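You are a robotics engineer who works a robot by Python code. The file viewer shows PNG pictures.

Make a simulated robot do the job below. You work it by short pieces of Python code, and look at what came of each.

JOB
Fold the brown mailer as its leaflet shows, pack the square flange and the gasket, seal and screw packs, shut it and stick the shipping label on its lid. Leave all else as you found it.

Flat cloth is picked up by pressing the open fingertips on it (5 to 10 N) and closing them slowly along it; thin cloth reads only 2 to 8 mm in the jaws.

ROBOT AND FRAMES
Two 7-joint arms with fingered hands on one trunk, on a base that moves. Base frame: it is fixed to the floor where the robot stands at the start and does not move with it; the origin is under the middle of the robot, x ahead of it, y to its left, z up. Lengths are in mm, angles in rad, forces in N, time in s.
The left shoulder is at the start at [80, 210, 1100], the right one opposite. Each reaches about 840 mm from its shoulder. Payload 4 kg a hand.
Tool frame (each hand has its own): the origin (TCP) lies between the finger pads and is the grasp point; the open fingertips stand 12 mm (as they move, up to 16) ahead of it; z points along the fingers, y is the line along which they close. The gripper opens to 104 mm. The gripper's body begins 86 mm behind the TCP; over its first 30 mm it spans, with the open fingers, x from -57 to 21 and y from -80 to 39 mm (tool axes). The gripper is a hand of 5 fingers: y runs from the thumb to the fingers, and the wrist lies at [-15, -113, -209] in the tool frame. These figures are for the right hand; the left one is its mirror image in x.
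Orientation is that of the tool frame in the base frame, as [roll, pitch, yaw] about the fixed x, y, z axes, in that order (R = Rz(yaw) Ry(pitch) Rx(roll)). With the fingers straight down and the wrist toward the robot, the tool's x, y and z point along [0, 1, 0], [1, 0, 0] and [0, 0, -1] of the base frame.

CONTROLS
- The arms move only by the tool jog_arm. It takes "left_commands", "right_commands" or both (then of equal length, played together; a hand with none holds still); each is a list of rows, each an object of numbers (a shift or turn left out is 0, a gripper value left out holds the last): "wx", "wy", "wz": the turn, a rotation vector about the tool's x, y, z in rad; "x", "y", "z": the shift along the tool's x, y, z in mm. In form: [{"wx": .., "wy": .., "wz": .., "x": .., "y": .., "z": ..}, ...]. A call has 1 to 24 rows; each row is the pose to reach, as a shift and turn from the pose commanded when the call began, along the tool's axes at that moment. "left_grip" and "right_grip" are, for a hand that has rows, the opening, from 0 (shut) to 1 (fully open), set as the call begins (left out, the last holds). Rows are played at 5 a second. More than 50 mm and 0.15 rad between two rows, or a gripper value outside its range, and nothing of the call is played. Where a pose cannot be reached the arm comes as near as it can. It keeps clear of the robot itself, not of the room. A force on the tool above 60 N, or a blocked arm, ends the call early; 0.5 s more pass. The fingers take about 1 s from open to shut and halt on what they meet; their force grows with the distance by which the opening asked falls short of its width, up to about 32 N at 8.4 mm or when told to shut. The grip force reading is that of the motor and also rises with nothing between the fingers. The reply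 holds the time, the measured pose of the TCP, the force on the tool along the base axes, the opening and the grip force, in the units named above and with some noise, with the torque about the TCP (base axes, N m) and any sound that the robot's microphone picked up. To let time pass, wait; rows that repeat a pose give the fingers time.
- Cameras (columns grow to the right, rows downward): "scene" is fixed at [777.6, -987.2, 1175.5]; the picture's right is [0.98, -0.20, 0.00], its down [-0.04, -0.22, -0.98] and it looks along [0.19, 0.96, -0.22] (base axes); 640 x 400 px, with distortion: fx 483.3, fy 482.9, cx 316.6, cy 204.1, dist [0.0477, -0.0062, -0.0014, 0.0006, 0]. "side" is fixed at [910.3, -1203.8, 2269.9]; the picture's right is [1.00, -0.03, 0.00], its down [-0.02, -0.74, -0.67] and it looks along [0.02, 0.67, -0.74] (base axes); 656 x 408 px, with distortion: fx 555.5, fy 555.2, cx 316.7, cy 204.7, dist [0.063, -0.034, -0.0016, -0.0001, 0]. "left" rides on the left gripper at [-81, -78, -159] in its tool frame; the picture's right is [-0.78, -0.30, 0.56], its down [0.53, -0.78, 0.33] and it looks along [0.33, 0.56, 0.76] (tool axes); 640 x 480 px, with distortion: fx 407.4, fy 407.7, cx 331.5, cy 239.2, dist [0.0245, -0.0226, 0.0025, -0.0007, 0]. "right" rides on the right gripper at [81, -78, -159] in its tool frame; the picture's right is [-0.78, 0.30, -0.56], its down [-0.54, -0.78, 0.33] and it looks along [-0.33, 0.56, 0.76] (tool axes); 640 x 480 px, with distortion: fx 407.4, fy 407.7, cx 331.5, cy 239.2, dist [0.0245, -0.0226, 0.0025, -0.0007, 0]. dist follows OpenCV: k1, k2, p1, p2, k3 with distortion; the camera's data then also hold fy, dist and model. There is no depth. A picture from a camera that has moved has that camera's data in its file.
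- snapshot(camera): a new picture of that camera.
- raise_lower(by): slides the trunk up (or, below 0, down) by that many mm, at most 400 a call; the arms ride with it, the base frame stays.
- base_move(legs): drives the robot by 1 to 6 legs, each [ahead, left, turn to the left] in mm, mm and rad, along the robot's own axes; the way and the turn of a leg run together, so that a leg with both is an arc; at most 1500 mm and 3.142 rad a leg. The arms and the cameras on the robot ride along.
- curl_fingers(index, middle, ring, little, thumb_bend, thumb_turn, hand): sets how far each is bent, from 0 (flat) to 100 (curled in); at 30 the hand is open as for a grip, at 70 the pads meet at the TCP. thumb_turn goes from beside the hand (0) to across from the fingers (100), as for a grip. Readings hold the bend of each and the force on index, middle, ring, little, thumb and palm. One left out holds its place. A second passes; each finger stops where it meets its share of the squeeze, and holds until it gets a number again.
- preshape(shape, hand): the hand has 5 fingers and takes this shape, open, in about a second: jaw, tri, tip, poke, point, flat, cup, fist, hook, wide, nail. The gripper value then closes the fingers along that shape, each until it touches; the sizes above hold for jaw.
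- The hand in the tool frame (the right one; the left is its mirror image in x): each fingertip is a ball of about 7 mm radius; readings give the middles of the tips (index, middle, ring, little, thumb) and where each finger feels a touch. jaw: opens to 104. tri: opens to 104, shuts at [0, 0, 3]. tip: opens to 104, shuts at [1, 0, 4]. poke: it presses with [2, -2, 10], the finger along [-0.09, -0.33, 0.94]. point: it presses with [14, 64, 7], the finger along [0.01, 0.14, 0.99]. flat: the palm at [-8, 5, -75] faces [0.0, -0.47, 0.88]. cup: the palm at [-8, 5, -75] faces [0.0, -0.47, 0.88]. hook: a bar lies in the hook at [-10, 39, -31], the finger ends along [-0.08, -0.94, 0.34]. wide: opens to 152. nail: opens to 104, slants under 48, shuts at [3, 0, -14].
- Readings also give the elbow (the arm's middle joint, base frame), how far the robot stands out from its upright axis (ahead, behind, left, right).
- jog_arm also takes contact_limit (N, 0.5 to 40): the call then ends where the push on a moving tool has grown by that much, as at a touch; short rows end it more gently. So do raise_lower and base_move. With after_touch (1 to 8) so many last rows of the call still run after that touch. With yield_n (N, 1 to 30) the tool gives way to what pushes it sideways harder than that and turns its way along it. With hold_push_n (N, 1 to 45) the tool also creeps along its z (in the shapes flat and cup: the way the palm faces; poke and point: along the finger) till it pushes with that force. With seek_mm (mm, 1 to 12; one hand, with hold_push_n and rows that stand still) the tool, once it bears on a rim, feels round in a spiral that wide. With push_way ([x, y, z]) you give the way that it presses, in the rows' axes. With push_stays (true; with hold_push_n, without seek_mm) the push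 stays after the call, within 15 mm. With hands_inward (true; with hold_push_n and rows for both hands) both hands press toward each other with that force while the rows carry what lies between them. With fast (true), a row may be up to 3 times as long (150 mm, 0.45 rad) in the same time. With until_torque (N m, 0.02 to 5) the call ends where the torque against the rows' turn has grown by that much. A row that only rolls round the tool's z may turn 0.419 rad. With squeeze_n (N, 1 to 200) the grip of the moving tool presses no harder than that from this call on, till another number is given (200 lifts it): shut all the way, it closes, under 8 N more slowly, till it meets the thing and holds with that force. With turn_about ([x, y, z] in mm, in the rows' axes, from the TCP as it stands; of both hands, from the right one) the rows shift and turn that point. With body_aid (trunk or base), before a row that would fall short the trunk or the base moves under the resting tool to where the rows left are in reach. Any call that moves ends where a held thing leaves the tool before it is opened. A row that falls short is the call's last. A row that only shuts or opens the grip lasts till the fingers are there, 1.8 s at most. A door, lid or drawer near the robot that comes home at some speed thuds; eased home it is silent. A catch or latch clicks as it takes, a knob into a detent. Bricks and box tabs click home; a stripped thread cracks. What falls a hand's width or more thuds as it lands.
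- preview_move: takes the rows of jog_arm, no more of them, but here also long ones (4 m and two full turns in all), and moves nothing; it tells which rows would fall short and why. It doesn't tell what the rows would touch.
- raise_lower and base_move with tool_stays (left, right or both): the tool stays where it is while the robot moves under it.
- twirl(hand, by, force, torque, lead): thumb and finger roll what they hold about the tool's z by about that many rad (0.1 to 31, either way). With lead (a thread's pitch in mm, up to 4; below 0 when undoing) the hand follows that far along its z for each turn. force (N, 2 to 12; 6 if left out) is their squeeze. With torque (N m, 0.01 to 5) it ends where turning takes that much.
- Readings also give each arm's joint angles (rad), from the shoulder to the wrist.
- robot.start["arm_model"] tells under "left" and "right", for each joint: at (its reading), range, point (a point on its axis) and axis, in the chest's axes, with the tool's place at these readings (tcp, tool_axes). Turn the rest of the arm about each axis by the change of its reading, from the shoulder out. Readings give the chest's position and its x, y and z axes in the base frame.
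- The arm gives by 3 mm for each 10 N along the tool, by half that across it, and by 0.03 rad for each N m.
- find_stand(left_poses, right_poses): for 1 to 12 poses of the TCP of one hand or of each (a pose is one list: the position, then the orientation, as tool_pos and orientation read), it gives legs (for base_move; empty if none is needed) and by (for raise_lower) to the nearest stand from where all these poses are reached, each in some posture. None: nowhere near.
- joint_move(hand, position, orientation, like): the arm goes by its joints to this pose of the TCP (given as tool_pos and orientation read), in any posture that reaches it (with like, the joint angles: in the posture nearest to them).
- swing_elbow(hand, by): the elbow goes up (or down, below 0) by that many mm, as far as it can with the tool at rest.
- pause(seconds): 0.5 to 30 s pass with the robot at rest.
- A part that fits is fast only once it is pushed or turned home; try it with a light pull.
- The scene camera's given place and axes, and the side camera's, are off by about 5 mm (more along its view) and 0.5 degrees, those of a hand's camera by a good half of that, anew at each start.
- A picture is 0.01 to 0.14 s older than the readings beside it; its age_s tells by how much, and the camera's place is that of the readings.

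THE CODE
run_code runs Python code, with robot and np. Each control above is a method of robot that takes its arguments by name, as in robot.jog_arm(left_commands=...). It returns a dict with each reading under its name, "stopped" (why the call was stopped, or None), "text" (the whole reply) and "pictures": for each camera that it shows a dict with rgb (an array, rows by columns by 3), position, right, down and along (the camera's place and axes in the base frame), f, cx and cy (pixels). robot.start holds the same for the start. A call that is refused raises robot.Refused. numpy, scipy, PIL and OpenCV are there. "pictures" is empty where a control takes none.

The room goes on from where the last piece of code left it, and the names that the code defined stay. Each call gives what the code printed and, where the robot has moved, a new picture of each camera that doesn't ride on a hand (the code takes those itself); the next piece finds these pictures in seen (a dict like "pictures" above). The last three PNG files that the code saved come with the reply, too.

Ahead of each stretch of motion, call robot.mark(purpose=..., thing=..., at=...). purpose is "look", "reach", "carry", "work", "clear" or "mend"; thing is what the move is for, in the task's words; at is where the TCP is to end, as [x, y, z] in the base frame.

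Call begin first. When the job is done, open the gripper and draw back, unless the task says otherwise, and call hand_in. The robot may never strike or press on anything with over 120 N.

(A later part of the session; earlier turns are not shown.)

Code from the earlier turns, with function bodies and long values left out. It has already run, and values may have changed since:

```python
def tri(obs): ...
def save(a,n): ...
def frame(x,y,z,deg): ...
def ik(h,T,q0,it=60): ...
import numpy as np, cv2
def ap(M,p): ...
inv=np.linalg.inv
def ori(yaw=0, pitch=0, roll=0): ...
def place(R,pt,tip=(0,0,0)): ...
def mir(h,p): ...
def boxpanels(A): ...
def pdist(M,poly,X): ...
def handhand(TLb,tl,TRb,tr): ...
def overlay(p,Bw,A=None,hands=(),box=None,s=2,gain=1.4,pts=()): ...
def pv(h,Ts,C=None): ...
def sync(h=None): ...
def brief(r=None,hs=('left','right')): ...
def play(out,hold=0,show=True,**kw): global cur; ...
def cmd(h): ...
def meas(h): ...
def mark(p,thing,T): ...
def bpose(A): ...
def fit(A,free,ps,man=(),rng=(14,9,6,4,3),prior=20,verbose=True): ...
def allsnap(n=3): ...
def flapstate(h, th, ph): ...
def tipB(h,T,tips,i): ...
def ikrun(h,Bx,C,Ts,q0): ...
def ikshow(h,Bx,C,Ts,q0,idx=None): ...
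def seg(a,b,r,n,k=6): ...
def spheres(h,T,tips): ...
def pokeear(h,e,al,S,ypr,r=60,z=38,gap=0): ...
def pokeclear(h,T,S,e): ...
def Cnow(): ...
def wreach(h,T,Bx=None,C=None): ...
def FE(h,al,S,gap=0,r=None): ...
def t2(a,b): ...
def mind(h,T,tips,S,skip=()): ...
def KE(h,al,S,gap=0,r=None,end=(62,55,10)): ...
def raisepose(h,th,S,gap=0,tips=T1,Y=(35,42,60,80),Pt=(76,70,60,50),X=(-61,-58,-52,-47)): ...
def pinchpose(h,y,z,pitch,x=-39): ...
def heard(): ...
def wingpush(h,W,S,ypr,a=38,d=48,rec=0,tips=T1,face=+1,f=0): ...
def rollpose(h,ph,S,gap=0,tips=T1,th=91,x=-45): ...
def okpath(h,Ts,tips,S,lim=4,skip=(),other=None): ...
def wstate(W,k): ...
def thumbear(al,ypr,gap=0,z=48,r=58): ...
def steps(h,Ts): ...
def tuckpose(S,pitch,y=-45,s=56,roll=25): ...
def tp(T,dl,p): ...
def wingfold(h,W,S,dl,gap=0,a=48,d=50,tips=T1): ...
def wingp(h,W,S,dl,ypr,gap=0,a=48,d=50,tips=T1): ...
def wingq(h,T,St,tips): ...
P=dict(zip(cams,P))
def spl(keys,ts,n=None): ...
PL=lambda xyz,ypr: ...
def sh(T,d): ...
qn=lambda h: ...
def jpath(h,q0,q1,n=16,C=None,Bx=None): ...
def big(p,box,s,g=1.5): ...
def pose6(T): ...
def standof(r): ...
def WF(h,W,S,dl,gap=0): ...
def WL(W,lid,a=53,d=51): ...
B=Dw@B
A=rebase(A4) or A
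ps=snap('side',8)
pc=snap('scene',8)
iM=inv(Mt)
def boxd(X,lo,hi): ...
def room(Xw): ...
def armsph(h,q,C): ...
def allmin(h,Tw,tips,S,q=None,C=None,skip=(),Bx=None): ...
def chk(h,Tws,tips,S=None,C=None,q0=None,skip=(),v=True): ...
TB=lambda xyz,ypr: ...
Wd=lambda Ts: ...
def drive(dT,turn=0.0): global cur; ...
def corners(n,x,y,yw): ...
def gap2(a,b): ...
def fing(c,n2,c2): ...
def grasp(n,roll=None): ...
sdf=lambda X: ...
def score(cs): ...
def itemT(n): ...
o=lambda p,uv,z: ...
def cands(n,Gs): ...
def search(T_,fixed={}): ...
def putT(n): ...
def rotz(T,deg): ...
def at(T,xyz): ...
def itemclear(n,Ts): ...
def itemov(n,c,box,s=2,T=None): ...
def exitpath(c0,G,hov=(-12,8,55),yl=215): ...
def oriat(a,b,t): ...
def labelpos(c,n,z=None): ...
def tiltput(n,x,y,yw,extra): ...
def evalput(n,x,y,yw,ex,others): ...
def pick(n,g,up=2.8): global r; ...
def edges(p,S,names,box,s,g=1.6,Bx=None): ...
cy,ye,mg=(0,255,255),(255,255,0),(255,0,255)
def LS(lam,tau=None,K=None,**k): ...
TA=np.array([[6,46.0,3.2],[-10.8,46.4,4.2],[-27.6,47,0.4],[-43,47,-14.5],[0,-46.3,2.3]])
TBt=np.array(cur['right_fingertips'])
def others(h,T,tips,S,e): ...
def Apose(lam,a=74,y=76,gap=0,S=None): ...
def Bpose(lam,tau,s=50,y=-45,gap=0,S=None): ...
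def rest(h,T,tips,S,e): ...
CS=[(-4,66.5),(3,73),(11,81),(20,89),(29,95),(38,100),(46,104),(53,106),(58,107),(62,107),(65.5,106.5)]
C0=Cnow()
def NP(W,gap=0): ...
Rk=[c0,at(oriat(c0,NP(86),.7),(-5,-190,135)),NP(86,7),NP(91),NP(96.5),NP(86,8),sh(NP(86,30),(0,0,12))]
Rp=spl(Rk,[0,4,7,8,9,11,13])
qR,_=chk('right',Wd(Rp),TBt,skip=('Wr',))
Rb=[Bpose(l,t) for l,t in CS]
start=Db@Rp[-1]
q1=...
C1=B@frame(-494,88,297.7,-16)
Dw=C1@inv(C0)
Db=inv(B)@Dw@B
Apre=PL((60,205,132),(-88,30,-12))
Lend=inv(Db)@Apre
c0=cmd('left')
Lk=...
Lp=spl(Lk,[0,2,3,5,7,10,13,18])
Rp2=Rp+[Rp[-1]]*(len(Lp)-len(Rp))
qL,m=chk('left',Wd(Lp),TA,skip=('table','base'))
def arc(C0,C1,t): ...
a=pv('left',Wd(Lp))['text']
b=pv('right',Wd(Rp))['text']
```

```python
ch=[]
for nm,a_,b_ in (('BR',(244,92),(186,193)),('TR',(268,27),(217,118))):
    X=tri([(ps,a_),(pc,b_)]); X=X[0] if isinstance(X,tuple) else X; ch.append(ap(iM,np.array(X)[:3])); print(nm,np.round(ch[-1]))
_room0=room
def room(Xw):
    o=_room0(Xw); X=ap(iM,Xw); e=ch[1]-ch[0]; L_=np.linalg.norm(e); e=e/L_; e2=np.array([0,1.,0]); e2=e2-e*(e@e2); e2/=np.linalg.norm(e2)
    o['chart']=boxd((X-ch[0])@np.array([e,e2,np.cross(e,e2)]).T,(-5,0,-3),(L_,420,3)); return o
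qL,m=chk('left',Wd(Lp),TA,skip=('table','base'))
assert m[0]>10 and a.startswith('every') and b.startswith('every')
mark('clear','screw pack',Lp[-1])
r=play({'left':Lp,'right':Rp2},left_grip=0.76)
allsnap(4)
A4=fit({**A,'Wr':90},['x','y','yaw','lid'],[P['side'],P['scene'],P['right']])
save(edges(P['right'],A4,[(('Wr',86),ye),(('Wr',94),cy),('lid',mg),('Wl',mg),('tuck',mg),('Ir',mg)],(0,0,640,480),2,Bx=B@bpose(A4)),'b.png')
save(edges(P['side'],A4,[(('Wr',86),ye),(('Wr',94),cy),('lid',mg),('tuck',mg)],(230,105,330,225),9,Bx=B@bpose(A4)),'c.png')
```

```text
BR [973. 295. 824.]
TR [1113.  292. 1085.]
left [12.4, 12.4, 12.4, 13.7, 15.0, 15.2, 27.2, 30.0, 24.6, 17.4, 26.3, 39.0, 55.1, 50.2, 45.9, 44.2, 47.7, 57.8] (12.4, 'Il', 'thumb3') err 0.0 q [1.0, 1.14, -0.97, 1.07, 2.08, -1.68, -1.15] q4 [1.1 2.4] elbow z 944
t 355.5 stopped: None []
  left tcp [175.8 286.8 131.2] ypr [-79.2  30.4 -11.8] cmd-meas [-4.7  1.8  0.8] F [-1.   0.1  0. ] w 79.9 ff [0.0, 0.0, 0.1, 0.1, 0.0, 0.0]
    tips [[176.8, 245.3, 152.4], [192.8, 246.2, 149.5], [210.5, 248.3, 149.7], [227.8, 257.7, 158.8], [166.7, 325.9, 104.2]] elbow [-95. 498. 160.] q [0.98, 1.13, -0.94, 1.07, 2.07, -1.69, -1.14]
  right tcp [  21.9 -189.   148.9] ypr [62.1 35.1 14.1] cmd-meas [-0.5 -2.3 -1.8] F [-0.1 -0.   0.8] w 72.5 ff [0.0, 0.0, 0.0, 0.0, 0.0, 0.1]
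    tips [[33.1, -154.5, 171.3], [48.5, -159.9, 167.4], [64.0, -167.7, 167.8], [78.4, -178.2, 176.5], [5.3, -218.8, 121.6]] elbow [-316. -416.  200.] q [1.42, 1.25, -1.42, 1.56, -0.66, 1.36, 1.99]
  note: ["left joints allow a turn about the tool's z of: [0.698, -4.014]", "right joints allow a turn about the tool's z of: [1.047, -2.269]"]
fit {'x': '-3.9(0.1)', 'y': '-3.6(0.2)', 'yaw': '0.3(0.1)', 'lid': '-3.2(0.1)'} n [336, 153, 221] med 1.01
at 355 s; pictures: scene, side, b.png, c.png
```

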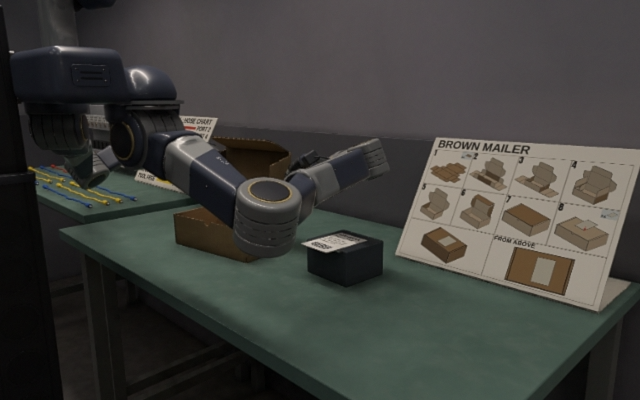

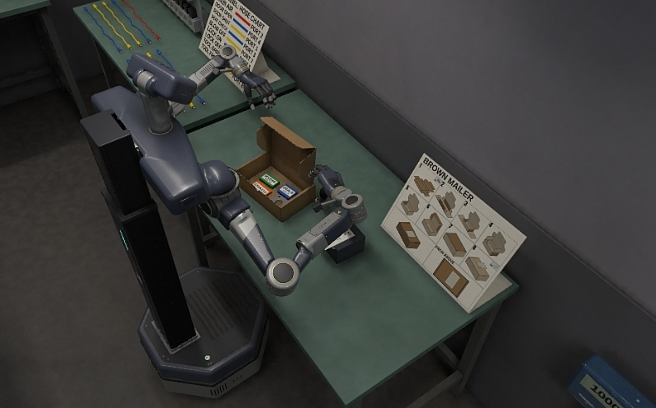

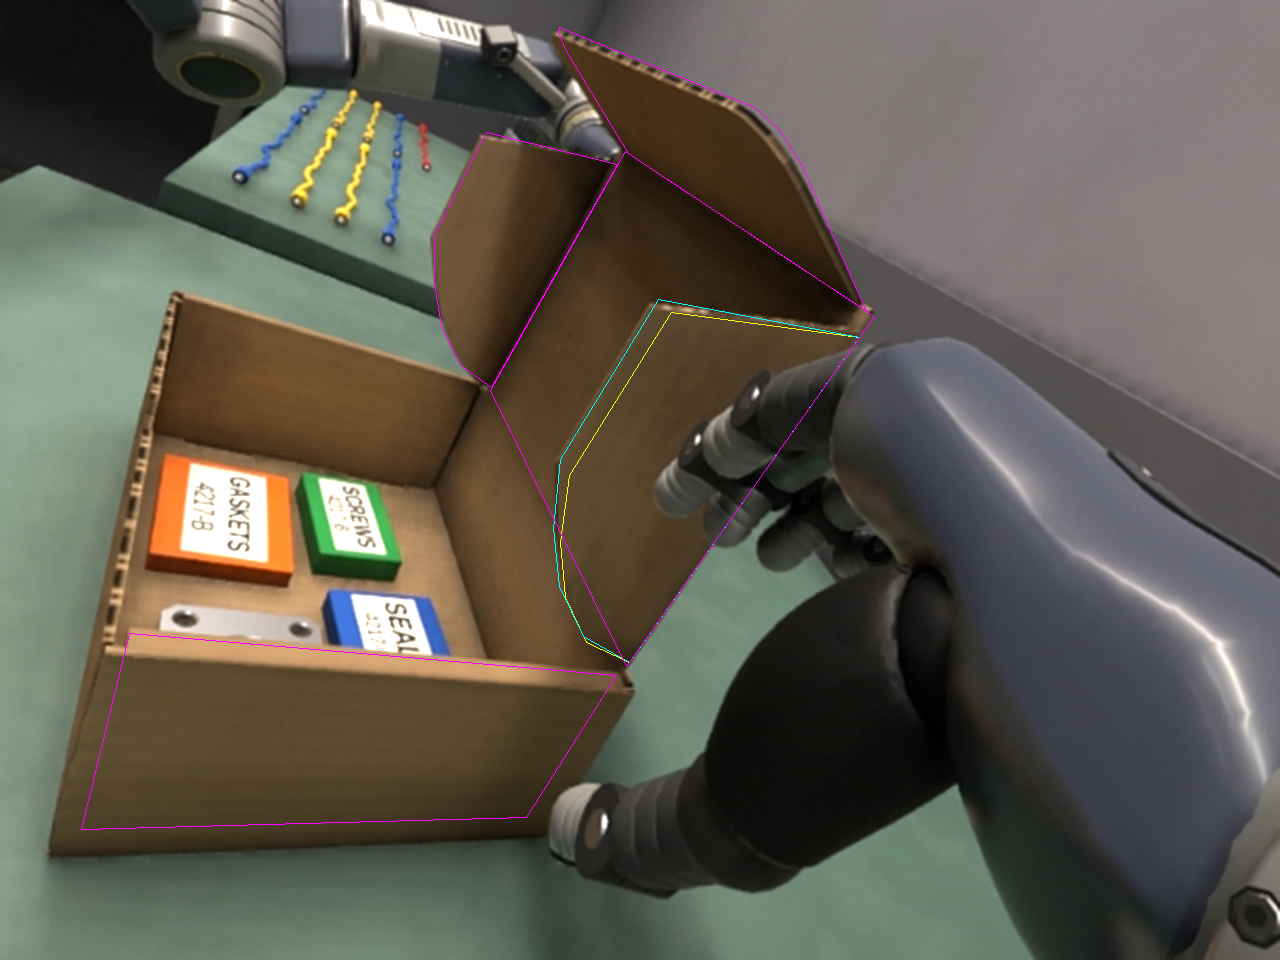

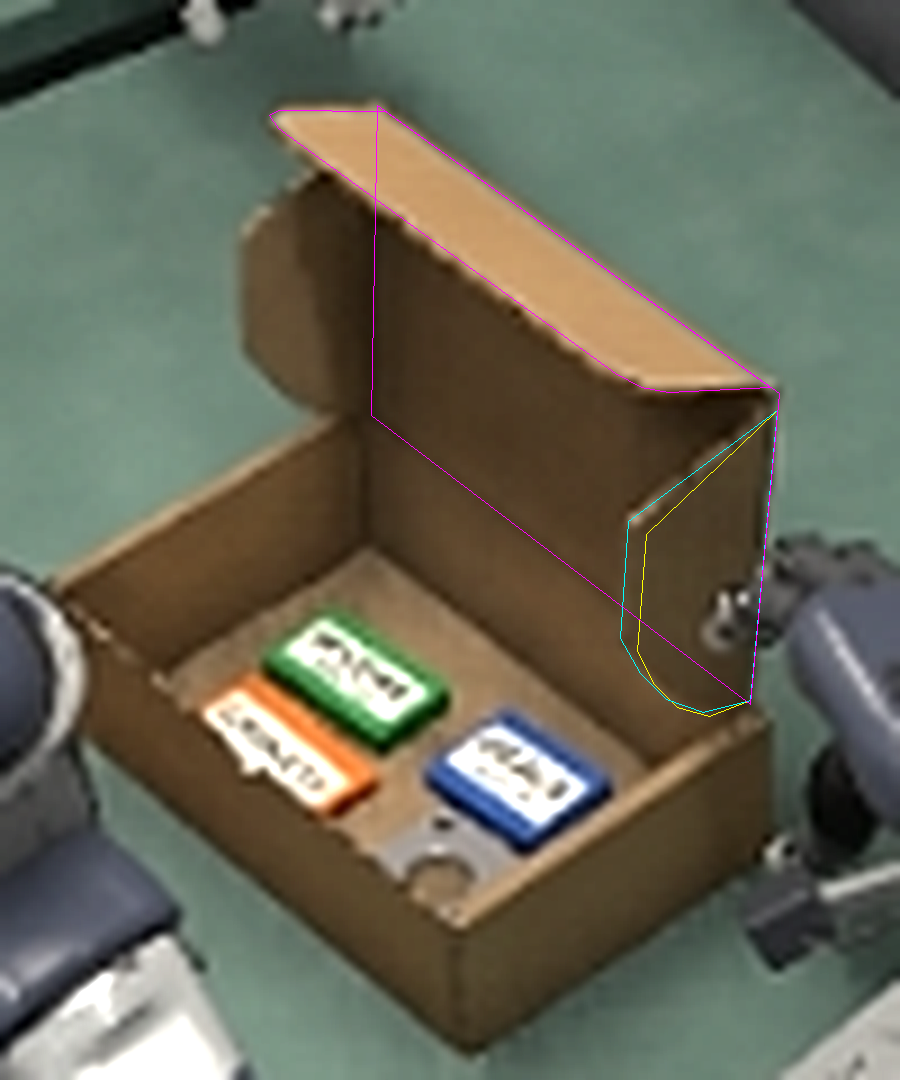

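```python
A['Wr']=93; A['lid']=-3
C0=Cnow(); C1[2,3]=C0[2,3]
ok=[allmin(h,arc(C0,C1,t)[0]@inv(C0)@B@meas(h),tp_,A,qn(h),arc(C0,C1,t)[0]) for h,tp_ in (('left',TA),('right',TBt)) for t in (.25,.5,.75,1)]; print(ok); assert min(ok)[0]>25
hov=sh(Bpose(-5,66.5),(-22,0,42))
mark('reach','lid of the mailer',hov)
cur=robot.base_move(legs=[arc(C0,C1,1)[1]]); sync()
print(cur['stopped'],cur['time_s'],np.round((inv(B)@Cnow())[:3,3]),np.round(np.rad2deg(np.arctan2(*(inv(B)@Cnow())[[1,0],0])),1)); brief()
allsnap(4)
PLAB=P['right']
C1=Cnow(); qR=qn('right')
q1,e,a_=ik('right',inv(C1)@B@hov,np.array([.6,1.4,-1.1,2.0,.7,-1.1,.9])); J=jpath('right',qR,q1)
m=[allmin('right',B@T,TBt,A,qR+(q1-qR)*t,C1) for T,t in zip(J,np.linspace(0,1,16))]; print(np.round(q1,2),[x[0] for x in m],min(m))
print(min(handhand(meas('left'),TA,T,TBt)[0] for T in J))
A4=fit(A,['x','y','yaw','lid'],[P['side'],P['scene'],P['right'],P['left']])
save(big(P['right'],(0,0,640,480),2,1.3),'a.png'); save(overlay(P['left'],B@bpose(A4),A4,s=1.6),'b.png')
```

```text
[(60.2, 'table2', 'elbow'), (66.3, 'table2', 'elbow'), (57.8, 'Wl', 'index3'), (36.6, 'Wl', 'ring3'), (50.4, 'stand', 'thumb3'), (47.0, 'label', 'thumb3'), (63.7, 'label', 'thumb3'), (100.5, 'label', 'little3')]
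None 357.4 [-496.   89.  296.] -16.0
t 357.4 stopped: None []
  left tcp [ 62.8 202.6 128.1] ypr [-87.9  30.3 -12. ] cmd-meas [0. 0. 0.] F [-0.9  0.2  0.4] w 79.9 ff [0.1, 0.1, 0.0, 0.0, 0.0, 0.0]
    tips [[57.6, 161.5, 149.3], [73.4, 159.9, 146.3], [91.4, 159.3, 146.4], [109.9, 165.9, 155.5], [59.7, 242.8, 101.2]] elbow [-174.  455.  158.] q [0.98, 1.13, -0.95, 1.06, 2.07, -1.69, -1.14]
  right tcp [-163.1 -243.2  147.4] ypr [53.  35.2 14.1] cmd-meas [0. 0. 0.] F [0.6 0.3 0.6] w 72.5 ff [0.0, 0.0, 0.0, 0.0, 0.0, 0.0]
    tips [[-146.6, -210.9, 169.8], [-132.2, -218.7, 166.0], [-118.1, -228.8, 166.3], [-105.6, -241.5, 175.1], [-184.2, -269.9, 120.1]] elbow [-534. -413.  199.] q [1.42, 1.25, -1.42, 1.56, -0.66, 1.36, 1.99]
[ 0.6  1.4 -1.1  2.   0.7 -1.1  0.9] [104.2, 97.2, 119.8, 100.8, 100.4, 90.4, 81.3, 80.4, 81.1, 78.9, 72.0, 59.8, 45.4, 33.7, 37.9, 31.4] (31.4, 'tuck', 'middle3')
221.1
fit {'x': '-0.5(0.1)', 'y': '-0.4(0.2)', 'yaw': '0.1(0.1)', 'lid': '-1.8(0.1)'} n [336, 130, 190, 125] med 0.73
at 357 s; pictures: scene, side, a.png, b.png
```

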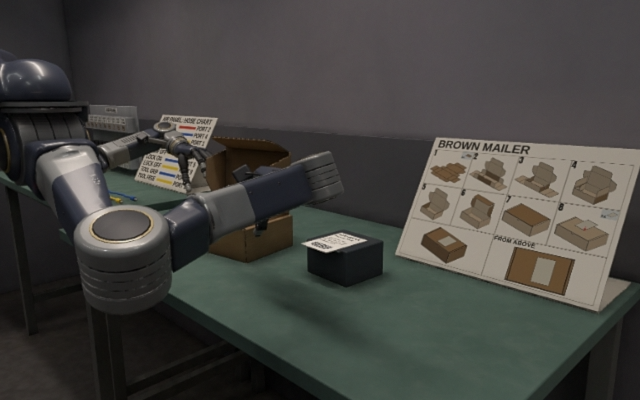

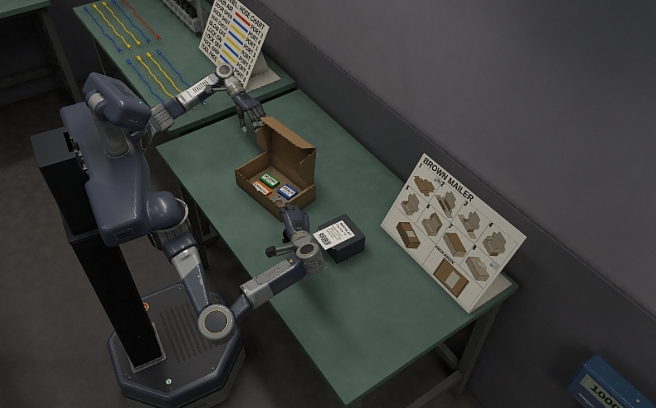

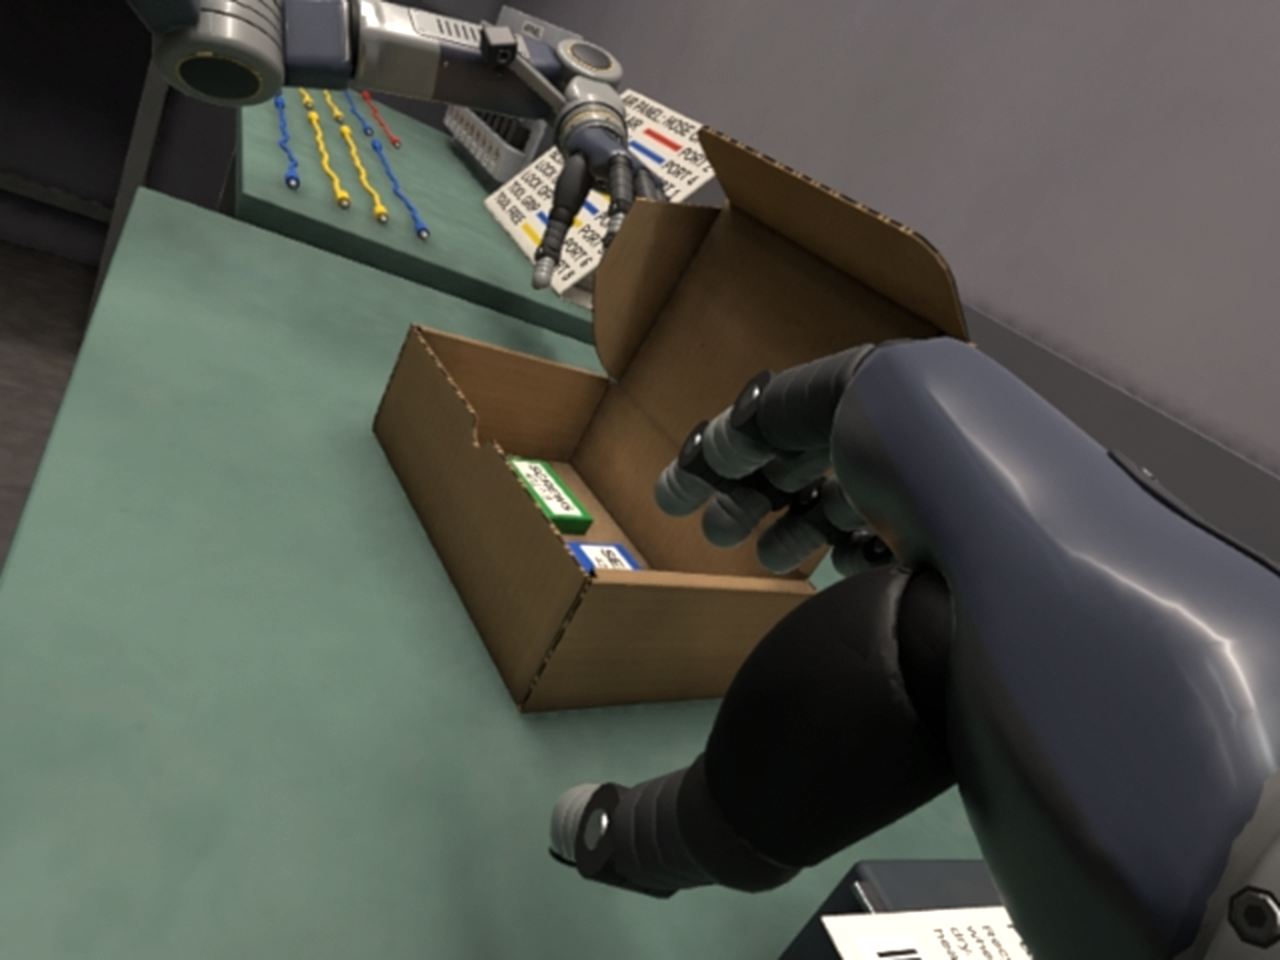

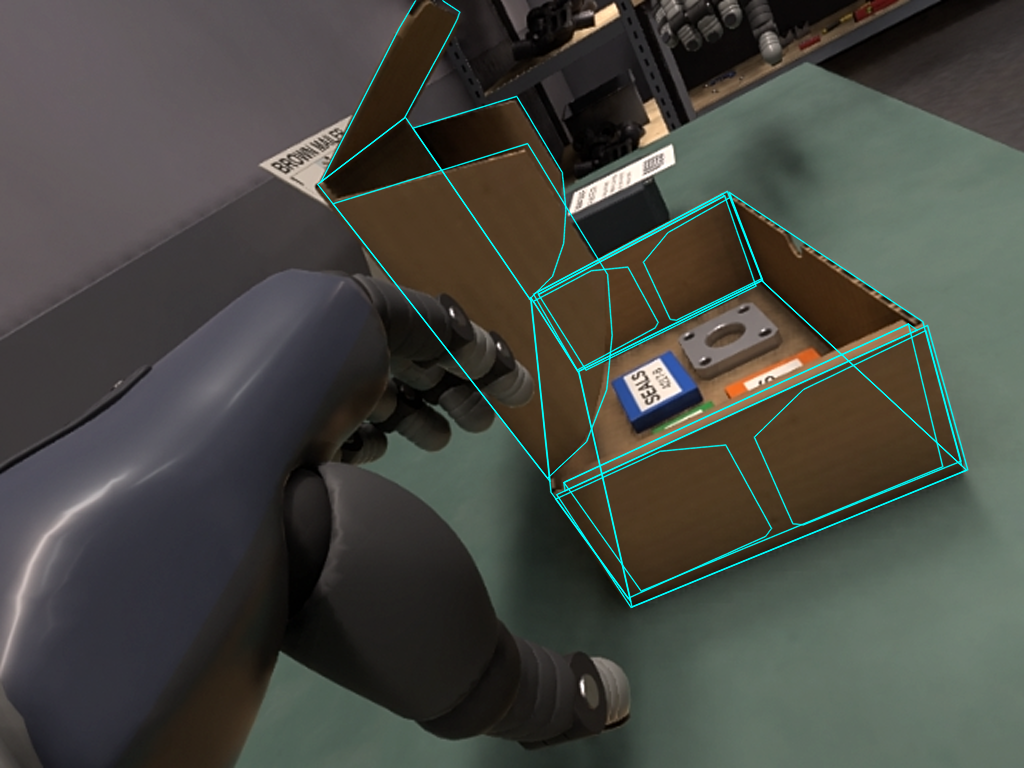

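```python
A['lid']=-2
hov=sh(Bpose(-4.3,66.5),(-32,0,46))
q1,e,a_=ik('right',inv(C1)@B@hov,np.array([.6,1.4,-1.1,2.0,.7,-1.1,.9])); J=jpath('right',qR,q1)
m=min(allmin('right',B@T,TBt,A,qR+(q1-qR)*t,C1) for T,t in zip(J,np.linspace(0,1,16))); print(m); assert m[0]>30
p6=pose6(B@hov)
cur=robot.joint_move(hand='right',position=p6[:3],orientation=p6[3:],like=[float(x) for x in q1]); sync('right')
print(cur['stopped'],cur['time_s']); brief(); print(np.round(hov[:3,3],1))
Rb=[Bpose(l,t) for l,t in CS]
print(pv('right',Wd(Rb))['text'][:400]); print(pv('left',Wd([Apose(l) for l in (-4,14,32,49,62,75,90)]))['text'][:100])
allsnap(3)
A4=fit(A,['x','y','yaw','lid'],[P['side'],P['scene'],P['left']])
save(overlay(P['right'],B,A,s=1.6),'a.png'); save(overlay(P['left'],B,A,s=1.6),'b.png')
```

```text
(36.7, 'tuck', 'middle3')
None 361.4
t 361.4 stopped: None []
  left tcp [ 62.8 203.3 128.2] ypr [-87.9  30.3 -12. ] cmd-meas [ 0.  -0.7 -0.1] F [-0.5  0.5  0.7] w 79.9 ff [0.1, 0.0, 0.0, 0.1, 0.1, 0.1]
    tips [[57.5, 162.2, 149.4], [73.4, 160.6, 146.4], [91.3, 160.0, 146.5], [109.8, 166.6, 155.6], [59.6, 243.5, 101.3]] elbow [-174.  455.  158.] q [0.98, 1.13, -0.94, 1.07, 2.07, -1.69, -1.14]
  right tcp [-14.6 -43.4 288.2] ypr [14.  36.1  3.1] cmd-meas [0. 0. 0.] F [ 0.2  0.9 -0.6] w 72.5 ff [0.1, 0.0, 0.1, 0.0, 0.0, 0.0]
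    tips [[19.0, -29.1, 310.3], [23.7, -45.2, 309.0], [27.2, -62.1, 312.1], [25.6, -78.4, 323.3], [-47.3, -51.3, 260.3]] elbow [-340. -394.  356.] q [0.74, 1.79, -1.3, 2.05, 0.82, -0.9, 1.19]
[-16.  -43.1 286.5]
every row is in reach
right fingertips at the last pose, as now bent (base frame): [[762.0, 131.0, 891.0], [774.0, 120.0, 892.0], [786.0, 107.0, 896.0], [792.0, 92.0, 908.0], [726.0, 77.0, 833.0]]
every row is in reach
left fingertips at the last pose, as now bent (base frame): [[758.0, 264.0, 88
fit {'x': '-0.2(0.2)', 'y': '-0.7(0.2)', 'yaw': '0.3(0.1)', 'lid': '-1.6(0.2)'} n [200, 279, 128] med 0.67
at 361 s; pictures: scene, side, a.png, b.png
```

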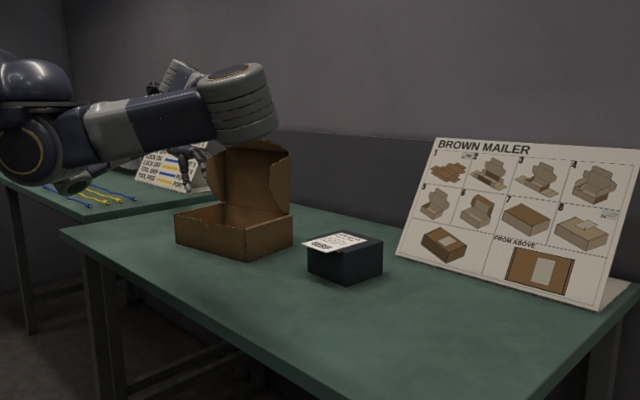

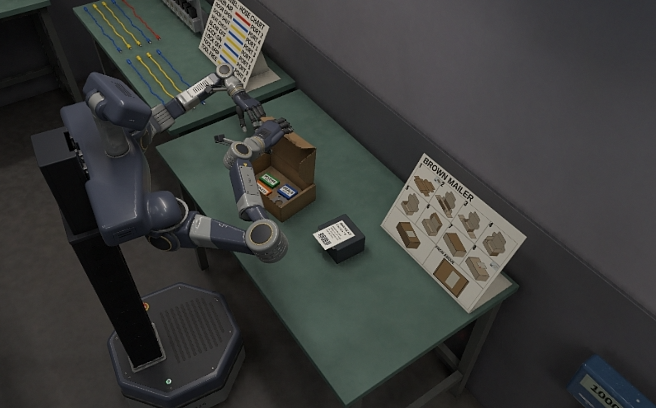

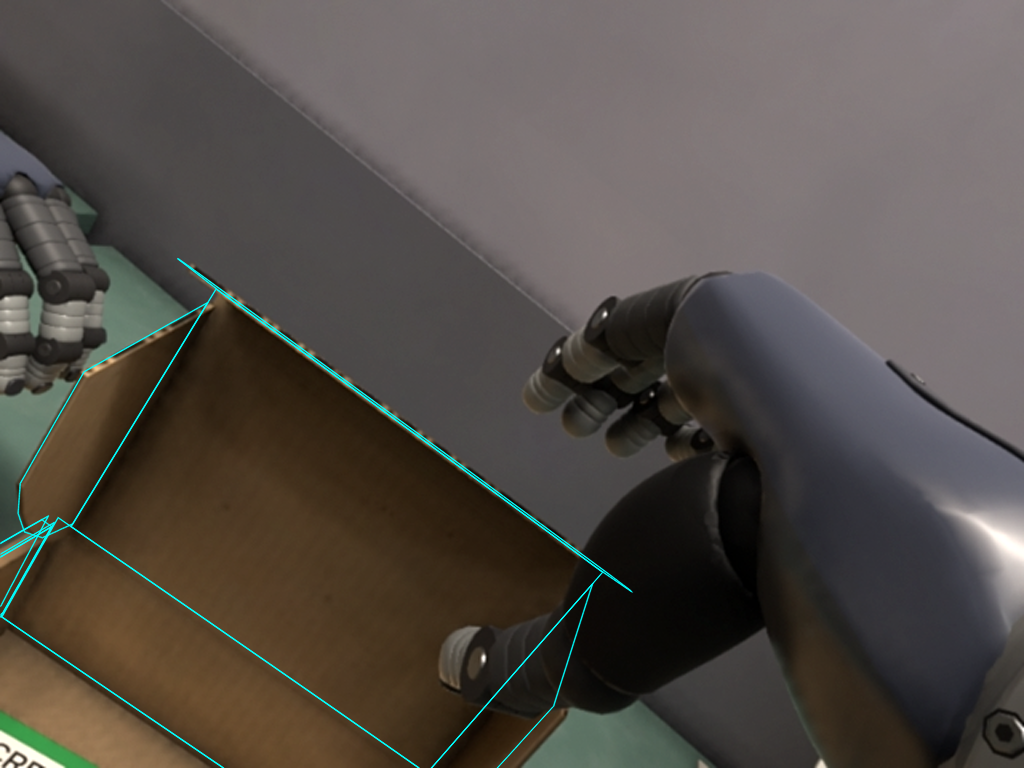

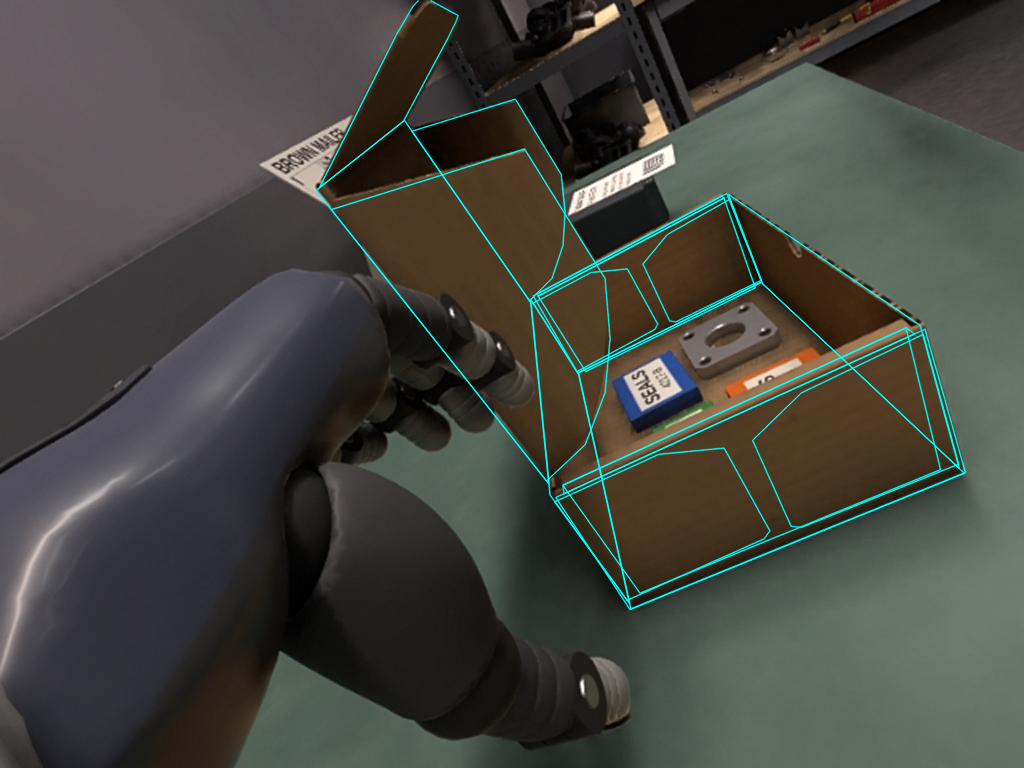

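```python
sync()
tauof=lambda l: float(np.interp(l,[c[0] for c in CS],[c[1] for c in CS]))
La=spl([cmd('left'),PL((106,186,128),(-89,35,-18)),sh(Apose(-4,gap=9),(0,32,0)),Apose(-4,gap=3)],[0,2,4,6])
Ra=spl([cmd('right'),sh(Bpose(-4.3,66.5),(-6,0,20)),Bpose(-4.3,66.5,gap=1)],[0,4,6])
lams=[-1,3,8,13,19,25,31,37,42]
La+=[Apose(l,gap=float(np.interp(l,[-1,13],[2,0]))) for l in lams]; Ra+=[Bpose(l,tauof(l)) for l in lams]
print(steps('left',La),steps('right',Ra))
_,m1=chk('left',Wd(La[:6]),TA); _,m2=chk('right',Wd(Ra[:6]),TBt)
a=pv('left',Wd(La))['text']; b=pv('right',Wd(Ra))['text']
assert m1[0]>1.5 and m2[0]>0 and a.startswith('every') and b.startswith('every') and max(steps('left',La)[1],steps('right',Ra)[1])<.15
mark('work','lid of the mailer',La[-1])
r=play({'left':La,'right':Ra})
allsnap(3)
S=LS(42,tauof(42))
A4=fit(S,['x','y','yaw','lid'],[P['side'],P['scene'],P['left']])
save(overlay(P['right'],B,S,s=1.6),'a.png'); save(overlay(P['left'],B,S,s=1.6),'b.png'); save(overlay(P['side'],B,S,box=(220,110,340,230),s=8),'c.png')
```

```text
(np.float64(28.770071977908312), 0.0710153750986687) (np.float64(21.221115166586863), 0.022237784563341544)
left [34.0, 26.8, 13.2, 8.8, 7.3, 2.8] (2.8, 'lid', 'index3') err 0.0 q [0.58, 1.22, -0.9, 0.54, 2.18, -1.75, -1.31] q4 [0.4 0.8] elbow z 978
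right [32.0, 26.2, 20.4, 15.1, 8.8, 1.2] (1.2, 'tuck', 'index3') err 0.0 q [0.67, 1.66, -1.44, 1.98, 0.62, -0.84, 1.21] q4 [2. 2.] elbow z 1122
t 365.6 stopped: None []
  left tcp [ 40.  112.7 110.9] ypr [-88.3  38.   -9.8] cmd-meas [ 1.9  1.1 -0.9] F [ 0.6 -1.1  0. ] w 79.9 ff [0.0, 0.0, 0.0, 0.1, 0.0, 0.2]
    tips [[34.5, 74.7, 137.2], [50.5, 72.9, 135.0], [68.4, 72.7, 135.8], [86.5, 80.7, 144.6], [37.5, 148.9, 78.8]] elbow [-187.  423.  110.] q [0.93, 0.94, -0.95, 1.27, 2.03, -1.47, -1.12]
  right tcp [-98.3 -39.  132. ] ypr [11.2 40.6 -1.5] cmd-meas [ 3.3 -1.5 -1.3] F [-2.7 -0.2  2.5] w 72.2 ff [0.0, 4.0, 0.1, 0.0, 0.1, 0.0]
    tips [[-65.6, -27.0, 156.5], [-62.4, -43.5, 156.3], [-60.9, -60.4, 160.4], [-65.2, -76.0, 172.1], [-129.0, -45.0, 101.5]] elbow [-353. -392.  204.] q [0.77, 1.23, -1.92, 2.38, -0.26, -1.23, 1.46]
  note: ["left joints allow a turn about the tool's z of: [1.745, -4.014]", "right joints allow a turn about the tool's z of: [1.222, -0.698]"]
fit {'x': '-1.0(0.1)', 'y': '-1.3(0.2)', 'yaw': '0.3(0.1)', 'lid': '46.8(0.3)'} n [275, 184, 120] med 0.78
at 366 s; pictures: scene, side, a.png, b.png, c.png
```

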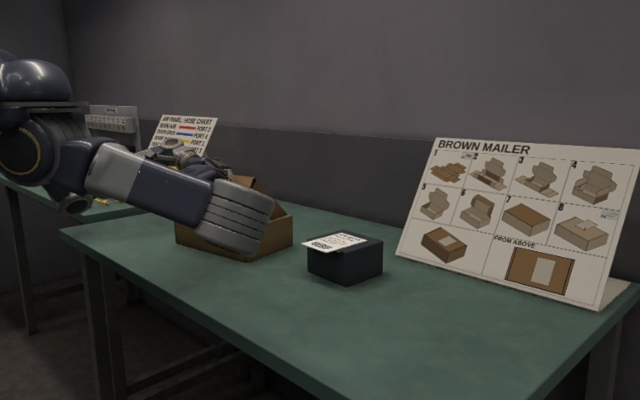

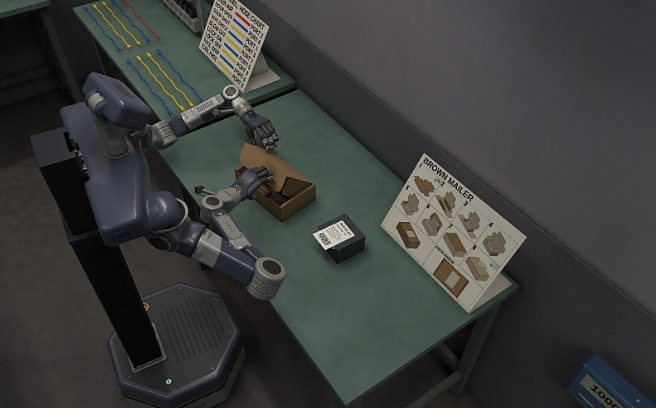

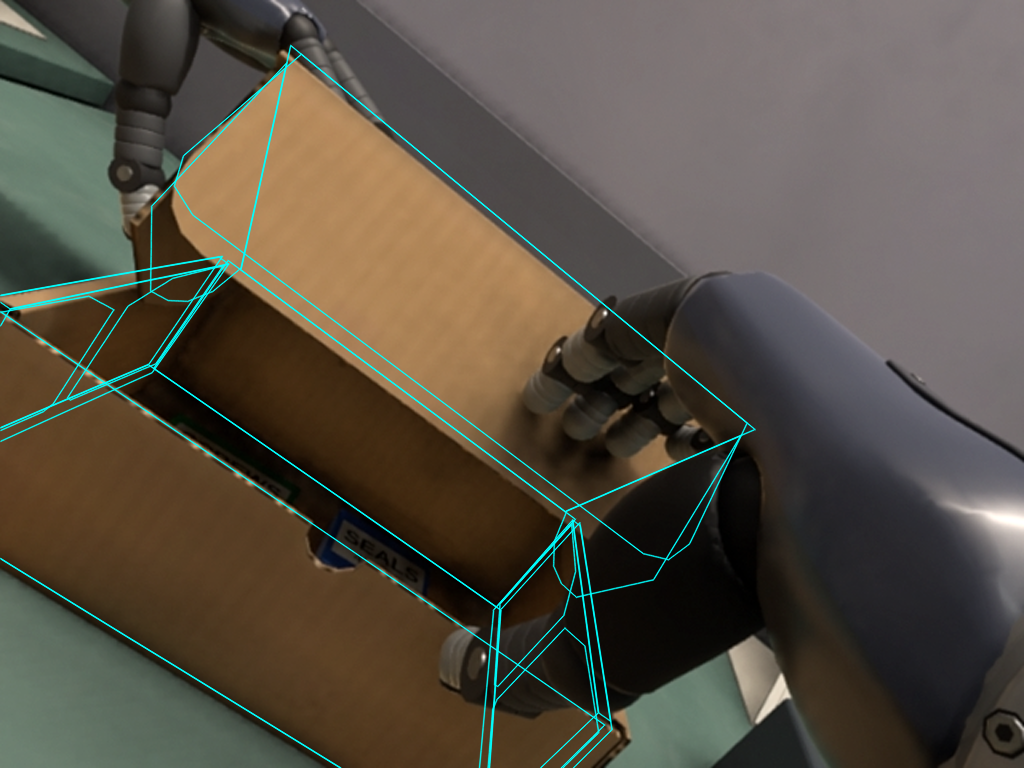

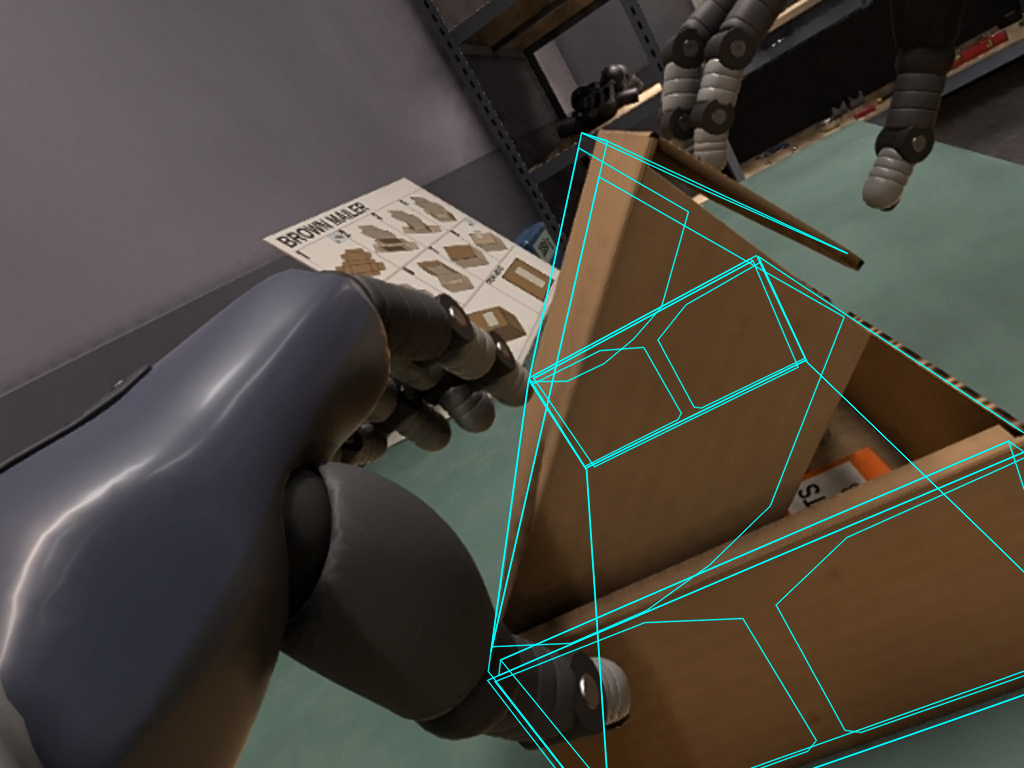

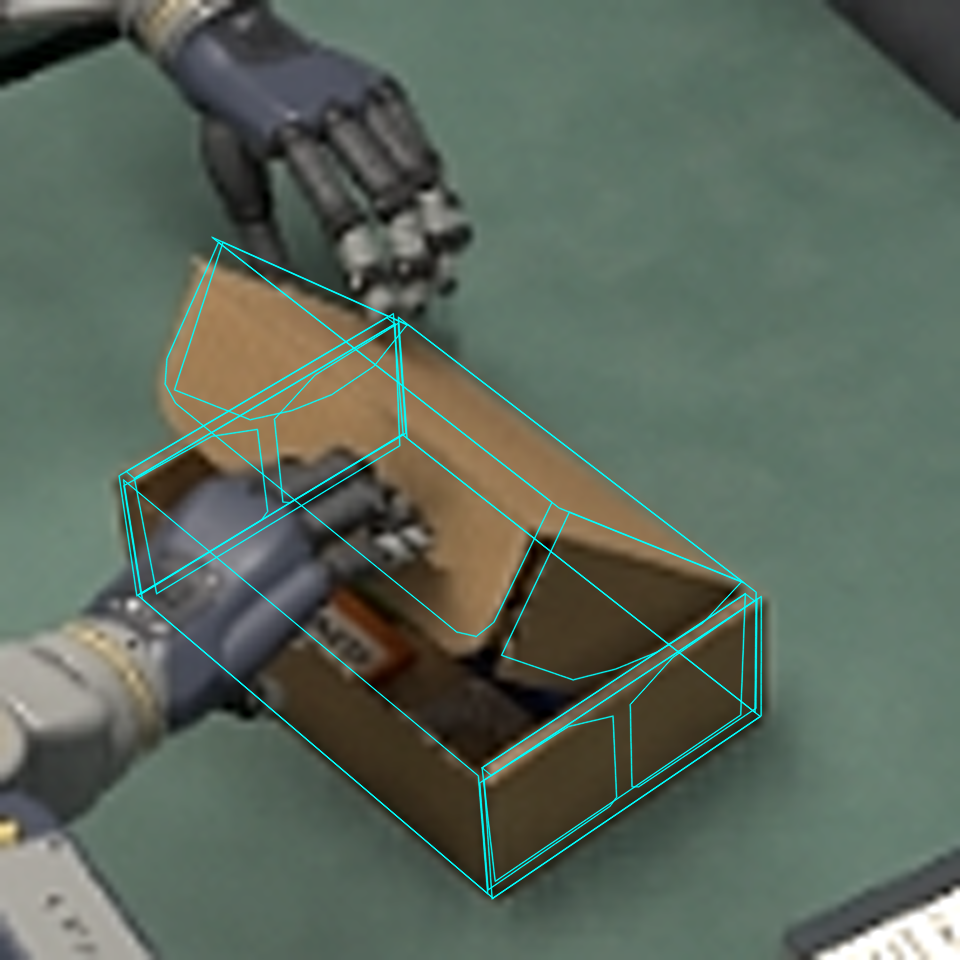

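```python
def shot(S,Bx=None,lb=(330,40,640,330),rb=(0,0,520,420)):
    nm=[('lid',mg),('tuck',cy),('Wl',ye),('F',ye),('Il',mg)]
    save(edges(P['left'],S,nm,lb,4,g=1.8,Bx=Bx),'a.png'); save(edges(P['right'],S,nm,rb,2,g=1.4,Bx=Bx),'b.png')
S=LS(46.5,99)
A4=fit(S,['x','y','yaw','lid','tuck'],[P['side'],P['scene'],P['left'],P['right']])
shot(A4,B@bpose(A4))
M=bpose(A4)@boxpanels(A4)['tuck'][0]; print('tip',np.round(ap(M,[72,0,0]),1),'fingers',np.round(ap(inv(M)@meas('right'),np.array(cur['right_fingertips'])[:3]),1).tolist())
M=bpose(A4)@boxpanels(A4)['lid'][0]; print('A',np.round(ap(inv(M)@meas('left'),np.array(cur['left_fingertips'])[:3]),1).tolist())
```

```text
fit {'x': '-1.7(0.1)', 'y': '-1.3(0.2)', 'yaw': '0.3(0.1)', 'lid': '46.0(0.3)', 'tuck': '103.8(0.3)'} n [281, 182, 122, 55] med 0.68
tip [-68.2  -1.6 123. ] fingers [[42.0, -25.4, -14.9], [40.6, -41.9, -12.2], [36.3, -58.8, -13.0]]
A [[73.2, 75.8, -12.4], [60.3, 74.0, -22.1], [48.1, 73.6, -35.2]]
at 366 s; pictures: a.png, b.png
```

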